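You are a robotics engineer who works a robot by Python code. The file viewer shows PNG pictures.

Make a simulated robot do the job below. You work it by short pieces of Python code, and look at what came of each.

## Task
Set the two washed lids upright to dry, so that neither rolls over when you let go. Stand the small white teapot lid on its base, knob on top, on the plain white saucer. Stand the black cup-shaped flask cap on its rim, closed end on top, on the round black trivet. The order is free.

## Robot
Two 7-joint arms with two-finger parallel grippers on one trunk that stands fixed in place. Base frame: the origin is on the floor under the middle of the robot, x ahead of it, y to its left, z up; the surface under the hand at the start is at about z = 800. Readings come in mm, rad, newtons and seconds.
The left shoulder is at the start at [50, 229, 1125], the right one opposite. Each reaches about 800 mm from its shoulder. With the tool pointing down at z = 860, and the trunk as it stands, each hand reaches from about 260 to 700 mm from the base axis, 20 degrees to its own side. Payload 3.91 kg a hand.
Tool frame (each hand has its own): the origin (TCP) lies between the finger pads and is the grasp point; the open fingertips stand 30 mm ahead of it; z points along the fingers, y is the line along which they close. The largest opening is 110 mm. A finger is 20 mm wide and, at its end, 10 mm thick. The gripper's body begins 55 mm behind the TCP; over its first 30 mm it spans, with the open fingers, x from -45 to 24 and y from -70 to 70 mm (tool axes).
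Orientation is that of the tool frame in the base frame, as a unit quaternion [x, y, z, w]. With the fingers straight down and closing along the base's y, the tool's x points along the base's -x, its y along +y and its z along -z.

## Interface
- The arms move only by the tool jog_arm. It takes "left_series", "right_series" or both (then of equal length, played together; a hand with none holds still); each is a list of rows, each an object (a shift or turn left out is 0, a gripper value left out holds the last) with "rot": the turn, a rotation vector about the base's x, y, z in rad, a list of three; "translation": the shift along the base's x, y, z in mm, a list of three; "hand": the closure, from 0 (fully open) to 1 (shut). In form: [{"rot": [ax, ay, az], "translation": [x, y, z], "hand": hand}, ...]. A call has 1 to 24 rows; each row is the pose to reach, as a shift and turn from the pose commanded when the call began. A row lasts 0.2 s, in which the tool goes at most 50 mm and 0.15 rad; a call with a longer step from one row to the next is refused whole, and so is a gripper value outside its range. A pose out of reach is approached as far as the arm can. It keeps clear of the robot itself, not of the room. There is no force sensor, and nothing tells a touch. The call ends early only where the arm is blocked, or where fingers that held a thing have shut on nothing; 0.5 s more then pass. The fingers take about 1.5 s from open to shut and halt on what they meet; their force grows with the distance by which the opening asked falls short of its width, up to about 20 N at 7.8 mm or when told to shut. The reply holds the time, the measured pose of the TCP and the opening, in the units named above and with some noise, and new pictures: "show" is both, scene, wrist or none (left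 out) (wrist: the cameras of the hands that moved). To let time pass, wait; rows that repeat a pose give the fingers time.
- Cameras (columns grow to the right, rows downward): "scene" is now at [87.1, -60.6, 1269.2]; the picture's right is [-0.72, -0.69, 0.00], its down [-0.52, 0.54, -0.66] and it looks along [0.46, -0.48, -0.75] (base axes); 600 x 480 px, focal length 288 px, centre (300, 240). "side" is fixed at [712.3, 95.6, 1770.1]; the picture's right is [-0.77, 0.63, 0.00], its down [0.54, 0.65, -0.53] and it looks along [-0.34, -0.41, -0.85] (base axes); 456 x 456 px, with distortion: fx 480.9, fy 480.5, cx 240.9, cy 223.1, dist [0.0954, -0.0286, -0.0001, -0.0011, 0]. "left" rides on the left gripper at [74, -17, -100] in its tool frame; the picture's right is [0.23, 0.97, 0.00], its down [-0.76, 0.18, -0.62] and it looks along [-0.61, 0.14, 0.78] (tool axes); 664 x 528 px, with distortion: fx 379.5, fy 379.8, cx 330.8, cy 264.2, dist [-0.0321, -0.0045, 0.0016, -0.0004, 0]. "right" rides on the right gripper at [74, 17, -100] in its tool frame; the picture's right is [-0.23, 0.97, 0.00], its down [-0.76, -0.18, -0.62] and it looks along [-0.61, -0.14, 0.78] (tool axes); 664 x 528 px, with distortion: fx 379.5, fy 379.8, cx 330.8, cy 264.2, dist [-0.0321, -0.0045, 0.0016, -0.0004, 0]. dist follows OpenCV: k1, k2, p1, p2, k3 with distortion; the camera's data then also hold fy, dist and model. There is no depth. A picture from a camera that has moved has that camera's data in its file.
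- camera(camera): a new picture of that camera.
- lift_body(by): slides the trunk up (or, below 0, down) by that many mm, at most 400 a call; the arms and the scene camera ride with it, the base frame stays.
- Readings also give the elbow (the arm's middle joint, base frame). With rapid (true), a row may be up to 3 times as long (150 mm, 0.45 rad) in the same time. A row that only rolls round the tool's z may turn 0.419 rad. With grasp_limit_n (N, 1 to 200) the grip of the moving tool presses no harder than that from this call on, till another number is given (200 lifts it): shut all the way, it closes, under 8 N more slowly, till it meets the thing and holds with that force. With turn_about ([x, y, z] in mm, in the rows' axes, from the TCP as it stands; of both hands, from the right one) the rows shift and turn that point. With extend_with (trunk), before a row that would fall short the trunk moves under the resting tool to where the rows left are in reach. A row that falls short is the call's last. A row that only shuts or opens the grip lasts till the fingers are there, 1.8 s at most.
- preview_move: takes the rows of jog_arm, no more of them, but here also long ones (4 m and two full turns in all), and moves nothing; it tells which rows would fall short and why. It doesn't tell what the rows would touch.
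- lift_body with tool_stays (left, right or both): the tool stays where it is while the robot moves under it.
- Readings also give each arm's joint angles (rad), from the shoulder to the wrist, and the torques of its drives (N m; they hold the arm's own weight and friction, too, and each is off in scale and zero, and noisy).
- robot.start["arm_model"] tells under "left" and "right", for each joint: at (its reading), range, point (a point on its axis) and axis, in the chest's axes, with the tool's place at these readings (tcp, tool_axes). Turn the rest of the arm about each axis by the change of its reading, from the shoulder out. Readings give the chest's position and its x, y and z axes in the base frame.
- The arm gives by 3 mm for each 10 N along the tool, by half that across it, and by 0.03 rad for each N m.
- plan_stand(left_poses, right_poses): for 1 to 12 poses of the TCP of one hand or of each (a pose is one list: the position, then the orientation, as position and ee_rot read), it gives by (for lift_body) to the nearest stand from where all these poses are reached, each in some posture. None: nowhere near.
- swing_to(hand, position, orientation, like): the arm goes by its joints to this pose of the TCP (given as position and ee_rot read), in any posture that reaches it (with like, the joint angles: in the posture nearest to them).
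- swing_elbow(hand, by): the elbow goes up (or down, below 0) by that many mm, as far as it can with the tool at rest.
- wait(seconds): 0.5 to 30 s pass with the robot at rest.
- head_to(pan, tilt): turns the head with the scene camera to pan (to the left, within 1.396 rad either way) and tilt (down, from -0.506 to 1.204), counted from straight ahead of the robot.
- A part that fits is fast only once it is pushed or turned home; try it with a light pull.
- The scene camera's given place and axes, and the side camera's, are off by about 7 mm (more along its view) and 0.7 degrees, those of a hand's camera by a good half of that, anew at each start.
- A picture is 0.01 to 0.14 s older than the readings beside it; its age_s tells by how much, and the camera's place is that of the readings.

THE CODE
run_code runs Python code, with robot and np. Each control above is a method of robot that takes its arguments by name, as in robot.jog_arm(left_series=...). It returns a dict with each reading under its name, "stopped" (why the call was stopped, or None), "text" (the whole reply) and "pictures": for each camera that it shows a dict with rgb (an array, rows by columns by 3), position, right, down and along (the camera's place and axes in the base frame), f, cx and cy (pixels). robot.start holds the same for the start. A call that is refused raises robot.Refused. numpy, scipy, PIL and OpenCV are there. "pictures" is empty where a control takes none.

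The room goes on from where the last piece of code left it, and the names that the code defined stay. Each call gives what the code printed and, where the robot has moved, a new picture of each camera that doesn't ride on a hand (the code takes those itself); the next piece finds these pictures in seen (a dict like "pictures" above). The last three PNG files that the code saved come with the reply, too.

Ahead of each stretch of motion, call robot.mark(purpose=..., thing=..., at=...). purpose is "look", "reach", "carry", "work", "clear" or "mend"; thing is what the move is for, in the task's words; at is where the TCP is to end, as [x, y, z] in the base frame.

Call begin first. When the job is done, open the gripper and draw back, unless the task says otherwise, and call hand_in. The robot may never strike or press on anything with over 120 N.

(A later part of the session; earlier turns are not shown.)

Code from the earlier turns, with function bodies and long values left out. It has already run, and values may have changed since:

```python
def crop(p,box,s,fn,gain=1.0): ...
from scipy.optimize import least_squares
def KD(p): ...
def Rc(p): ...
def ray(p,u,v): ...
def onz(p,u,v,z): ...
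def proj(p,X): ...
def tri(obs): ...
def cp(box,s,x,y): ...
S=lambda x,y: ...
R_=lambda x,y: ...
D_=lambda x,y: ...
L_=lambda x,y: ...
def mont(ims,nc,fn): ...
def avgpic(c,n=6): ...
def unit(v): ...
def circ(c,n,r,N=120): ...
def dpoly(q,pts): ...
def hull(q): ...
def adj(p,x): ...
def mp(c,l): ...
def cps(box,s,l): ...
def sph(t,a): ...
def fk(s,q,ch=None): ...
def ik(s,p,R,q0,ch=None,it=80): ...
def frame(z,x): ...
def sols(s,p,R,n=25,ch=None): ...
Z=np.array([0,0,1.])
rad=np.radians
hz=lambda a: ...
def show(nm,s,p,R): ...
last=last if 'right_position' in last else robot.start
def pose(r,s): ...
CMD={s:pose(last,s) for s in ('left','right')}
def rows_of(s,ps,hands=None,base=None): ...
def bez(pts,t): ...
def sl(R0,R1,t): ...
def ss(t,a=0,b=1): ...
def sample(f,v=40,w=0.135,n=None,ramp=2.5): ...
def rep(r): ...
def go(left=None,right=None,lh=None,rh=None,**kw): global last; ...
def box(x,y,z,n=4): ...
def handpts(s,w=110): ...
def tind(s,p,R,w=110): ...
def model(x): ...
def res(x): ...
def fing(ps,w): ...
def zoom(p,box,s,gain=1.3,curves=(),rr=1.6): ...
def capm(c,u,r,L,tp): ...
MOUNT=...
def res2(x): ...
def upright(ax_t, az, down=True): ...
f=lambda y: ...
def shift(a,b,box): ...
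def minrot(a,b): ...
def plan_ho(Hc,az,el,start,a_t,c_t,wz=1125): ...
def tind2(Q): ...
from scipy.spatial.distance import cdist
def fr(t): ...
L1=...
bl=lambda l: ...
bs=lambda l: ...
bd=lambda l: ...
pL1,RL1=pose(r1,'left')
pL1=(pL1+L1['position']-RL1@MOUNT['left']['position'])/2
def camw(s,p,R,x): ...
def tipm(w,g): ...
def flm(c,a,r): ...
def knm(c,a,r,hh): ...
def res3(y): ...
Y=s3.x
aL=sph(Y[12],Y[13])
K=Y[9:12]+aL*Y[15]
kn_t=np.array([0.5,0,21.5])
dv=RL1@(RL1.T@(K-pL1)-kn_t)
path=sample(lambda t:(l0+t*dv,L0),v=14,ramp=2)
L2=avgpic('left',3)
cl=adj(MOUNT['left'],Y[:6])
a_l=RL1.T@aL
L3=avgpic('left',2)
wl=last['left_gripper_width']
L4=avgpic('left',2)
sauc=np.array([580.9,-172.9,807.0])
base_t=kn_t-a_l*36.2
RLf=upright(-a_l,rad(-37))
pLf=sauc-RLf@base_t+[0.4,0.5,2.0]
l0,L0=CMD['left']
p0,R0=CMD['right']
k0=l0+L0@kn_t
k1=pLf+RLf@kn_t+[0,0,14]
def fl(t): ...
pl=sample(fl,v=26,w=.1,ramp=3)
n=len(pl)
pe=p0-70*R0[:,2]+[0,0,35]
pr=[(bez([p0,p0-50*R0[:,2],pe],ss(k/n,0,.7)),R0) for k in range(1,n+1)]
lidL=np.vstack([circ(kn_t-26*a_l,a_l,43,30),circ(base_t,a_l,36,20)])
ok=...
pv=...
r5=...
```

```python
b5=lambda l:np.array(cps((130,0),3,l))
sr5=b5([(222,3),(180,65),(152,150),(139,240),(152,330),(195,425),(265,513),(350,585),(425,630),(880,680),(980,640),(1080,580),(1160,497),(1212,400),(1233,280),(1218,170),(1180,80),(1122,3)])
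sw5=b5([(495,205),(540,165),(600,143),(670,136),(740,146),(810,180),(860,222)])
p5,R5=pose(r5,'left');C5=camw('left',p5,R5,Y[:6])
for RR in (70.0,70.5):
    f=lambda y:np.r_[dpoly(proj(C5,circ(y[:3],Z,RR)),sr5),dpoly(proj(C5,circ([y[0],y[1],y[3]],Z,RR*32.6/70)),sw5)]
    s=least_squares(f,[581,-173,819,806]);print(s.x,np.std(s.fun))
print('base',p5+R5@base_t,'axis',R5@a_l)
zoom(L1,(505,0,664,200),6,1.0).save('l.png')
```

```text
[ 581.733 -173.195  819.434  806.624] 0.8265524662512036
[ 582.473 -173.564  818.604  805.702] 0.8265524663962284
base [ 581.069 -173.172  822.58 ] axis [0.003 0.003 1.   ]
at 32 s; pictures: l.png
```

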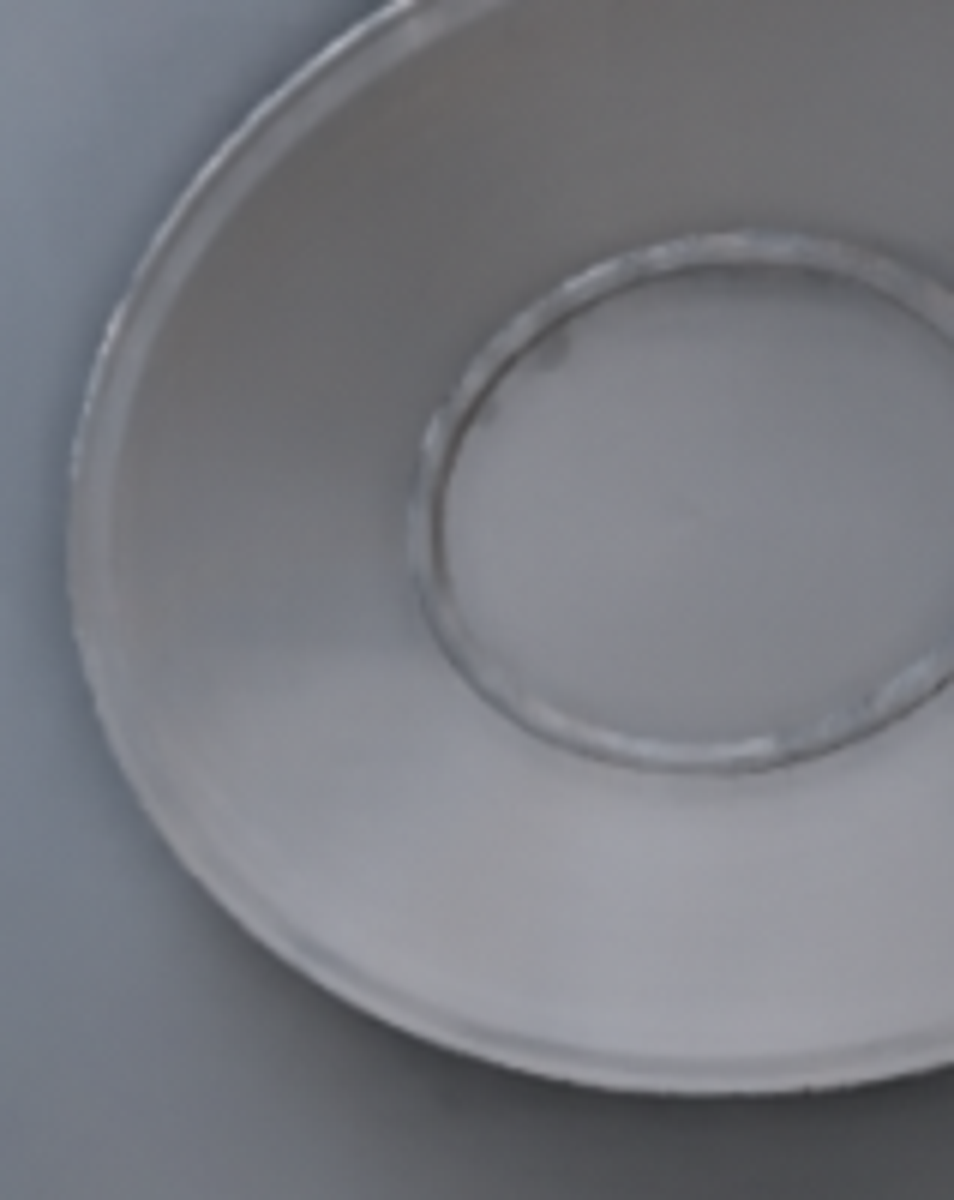

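```python
l0,L0=CMD['left'];dv=np.array([0.8,-0.1,-15.8])
pl=[(l0+dv*t,L0) for t in (.25,.6,.87,1)]
go(left=pl,lh=[1]*4)
L6=avgpic('left',3);C6=adj(L6,Y[:6])
zoom(L6,(130,0,560,300),3,1.3,curves=[proj(cl,q) for q in (circ(kn_t-26*a_l,a_l,Y[14],50),circ(kn_t,a_l,Y[16],20))]+[proj(C6,circ([581.7,-173.2,819.4],Z,70))],rr=1.3).save('l.png')
```

```text
t 33.4 stopped None chest [0.7, 0.2, 1125.5]
left [ 576.1 -167.6  861.2] err [ 1.038 -0.415 -1.814] [-0.003  0.003 -0.002] w 18.8 
   q [1.468, -0.286, -1.785, 0.731, -1.686, 0.962, -2.674] elbow [339.2, 122.2, 1092.5] 
   tq [16.82, -0.8, 4.91, -0.78, -0.07, -0.51, -0.07]
right [ 473.  -311.3 1033.7] err [-0.227  0.872 -1.3  ] [ 0.    -0.     0.005] w 109.8 
   q [-0.702, 1.936, 0.154, 1.709, 0.672, 1.016, 0.848] elbow [139.2, -515.8, 1198.7] 
   tq [8.86, 7.26, 6.89, -1.05, 0.56, 0.64, 0.05]
at 33 s; pictures: scene, side, l.png
```

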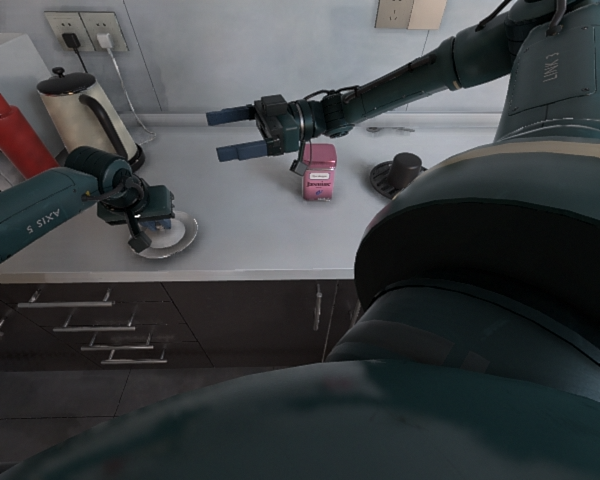

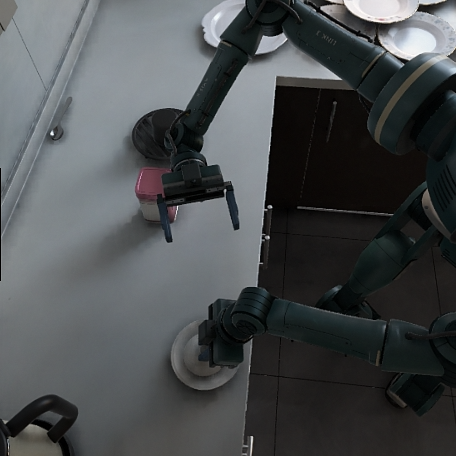

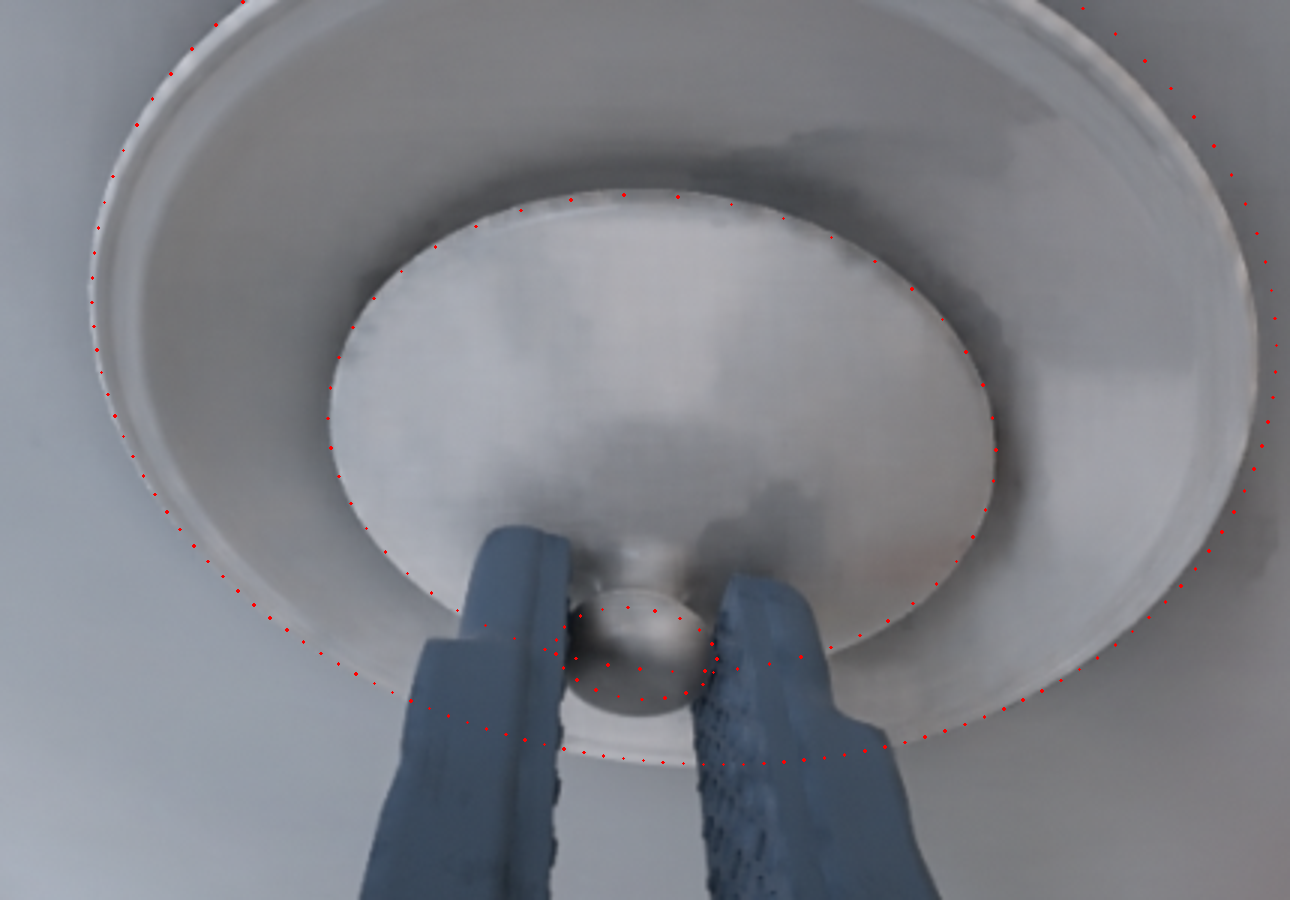

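```python
l0,L0=CMD['left'];le=l0-130*L0[:,2]+[-45,55,30]
robot.mark(purpose='clear',thing='white teapot lid',at=[float(a) for a in le])
pl=sample(lambda t:(bez([l0,l0-80*L0[:,2],le],t),L0),v=34);n=len(pl)
pv=robot.preview_move(left_series=rows_of('left',pl))['text'];print(pv)
if pv=='every row is in reach':
    go(left=[(l0,L0)]+pl,lh=[.55]+list(np.linspace(.5,0,n-2))+[0,0])
    S7=avgpic('scene',4);D7=avgpic('side',4);L7=avgpic('left',2)
    mont([zoom(S7,(115,190,215,270),6,1.4),zoom(S7,(345,135,445,215),6,1.9),zoom(D7,(156,315,256,395),6,1.7),zoom(D7,(116,90,216,170),6,1.9)],2,'s.png')
    zoom(L7,(0,0,664,350),2,1.3).save('l.png')
```

```text
every row is in reach
t 36.2 stopped None chest [0.6, 0.2, 1125.3]
left [ 485.2  -79.2 1009.5] err [-0.097 -0.749 -0.809] [-0.004  0.001  0.002] w 109.6 
   q [1.834, 0.171, -1.707, 1.593, -1.635, 1.159, -2.29] elbow [350.3, 260.4, 1205.9] 
   tq [14.53, 1.05, 7.17, -1.87, -0.12, -0.24, -0.08]
right [ 472.9 -311.3 1033.7] err [-0.327  0.872 -1.3  ] [-0.002  0.     0.003] w 109.8 
   q [-0.702, 1.936, 0.154, 1.709, 0.672, 1.016, 0.85] elbow [139.2, -515.8, 1198.7] 
   tq [9.77, 7.46, 6.83, -0.91, 0.58, 0.66, 0.08]
at 36 s; pictures: scene, side, s.png, l.png
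```

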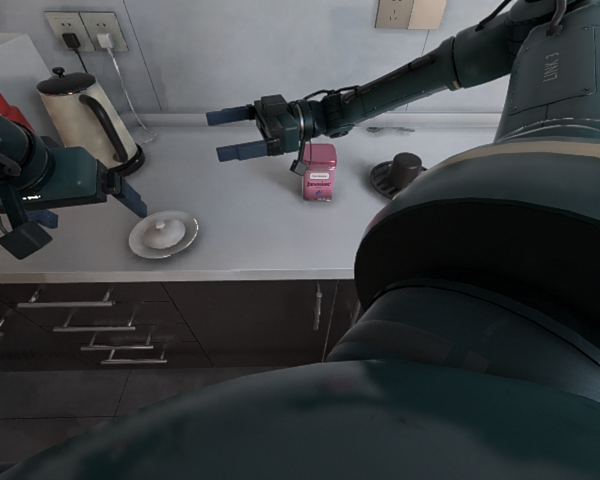

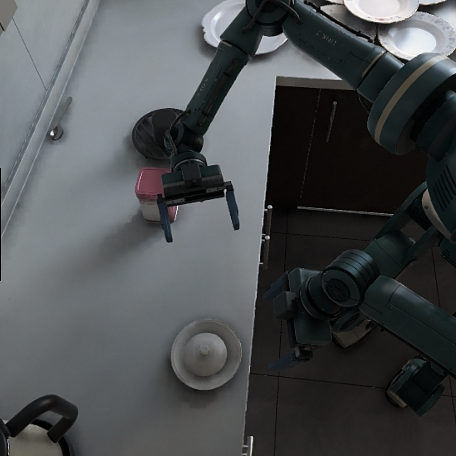

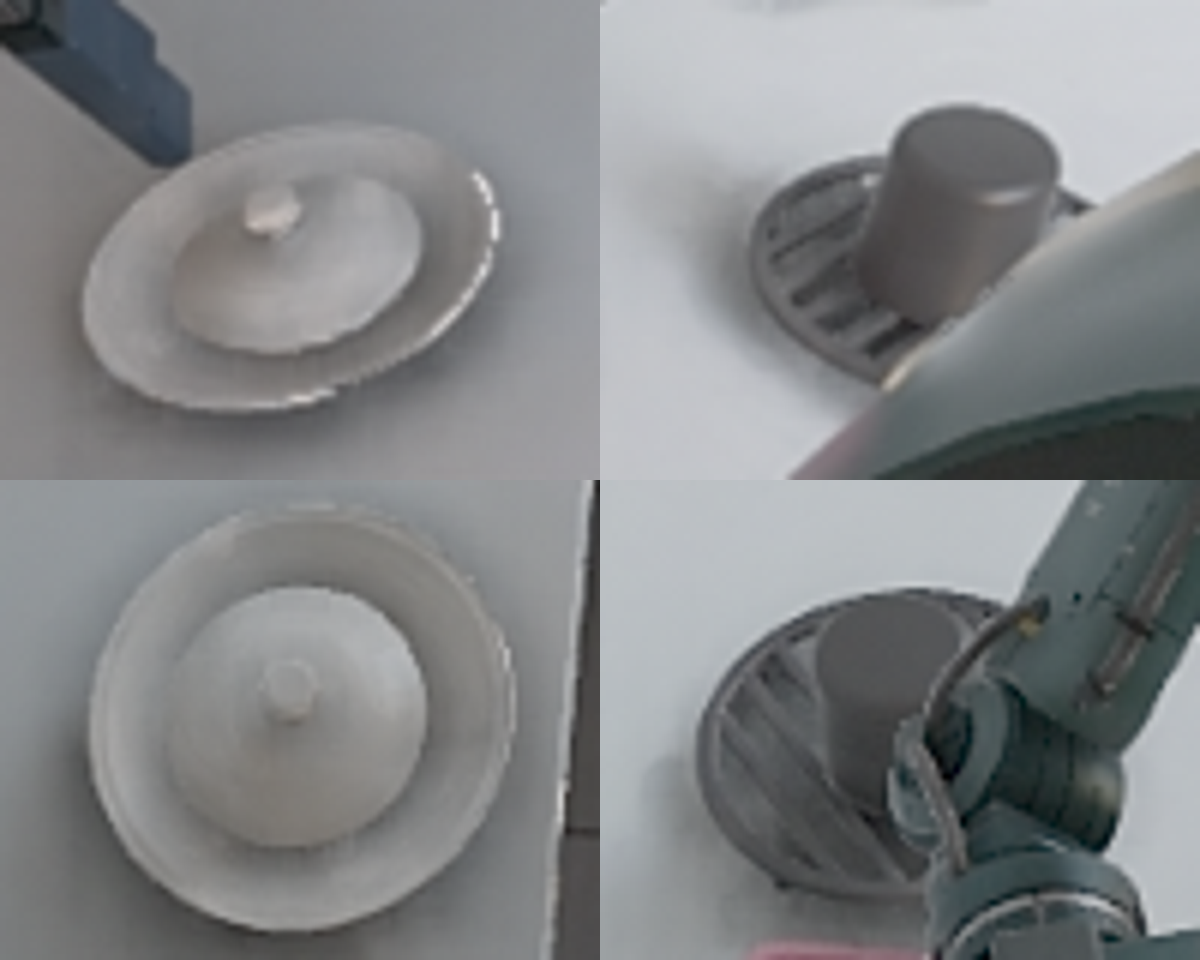

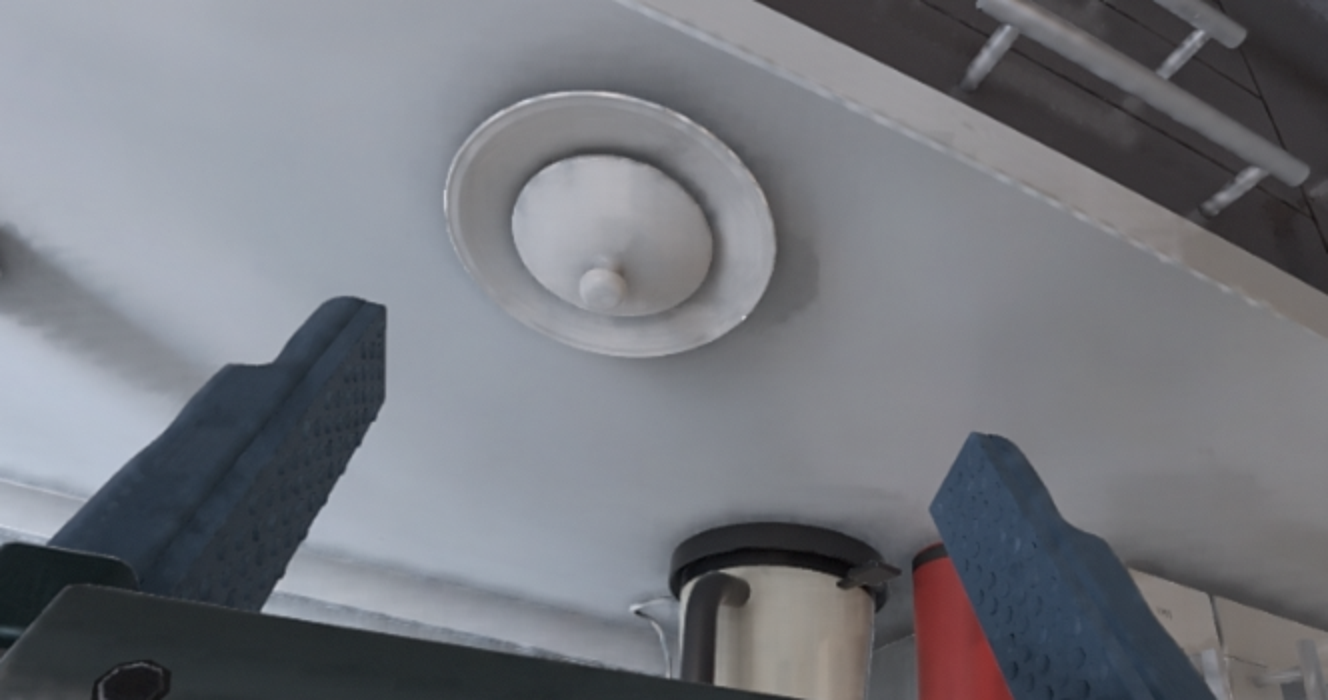

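Request:
hand_in()

```text
Handed in.
```

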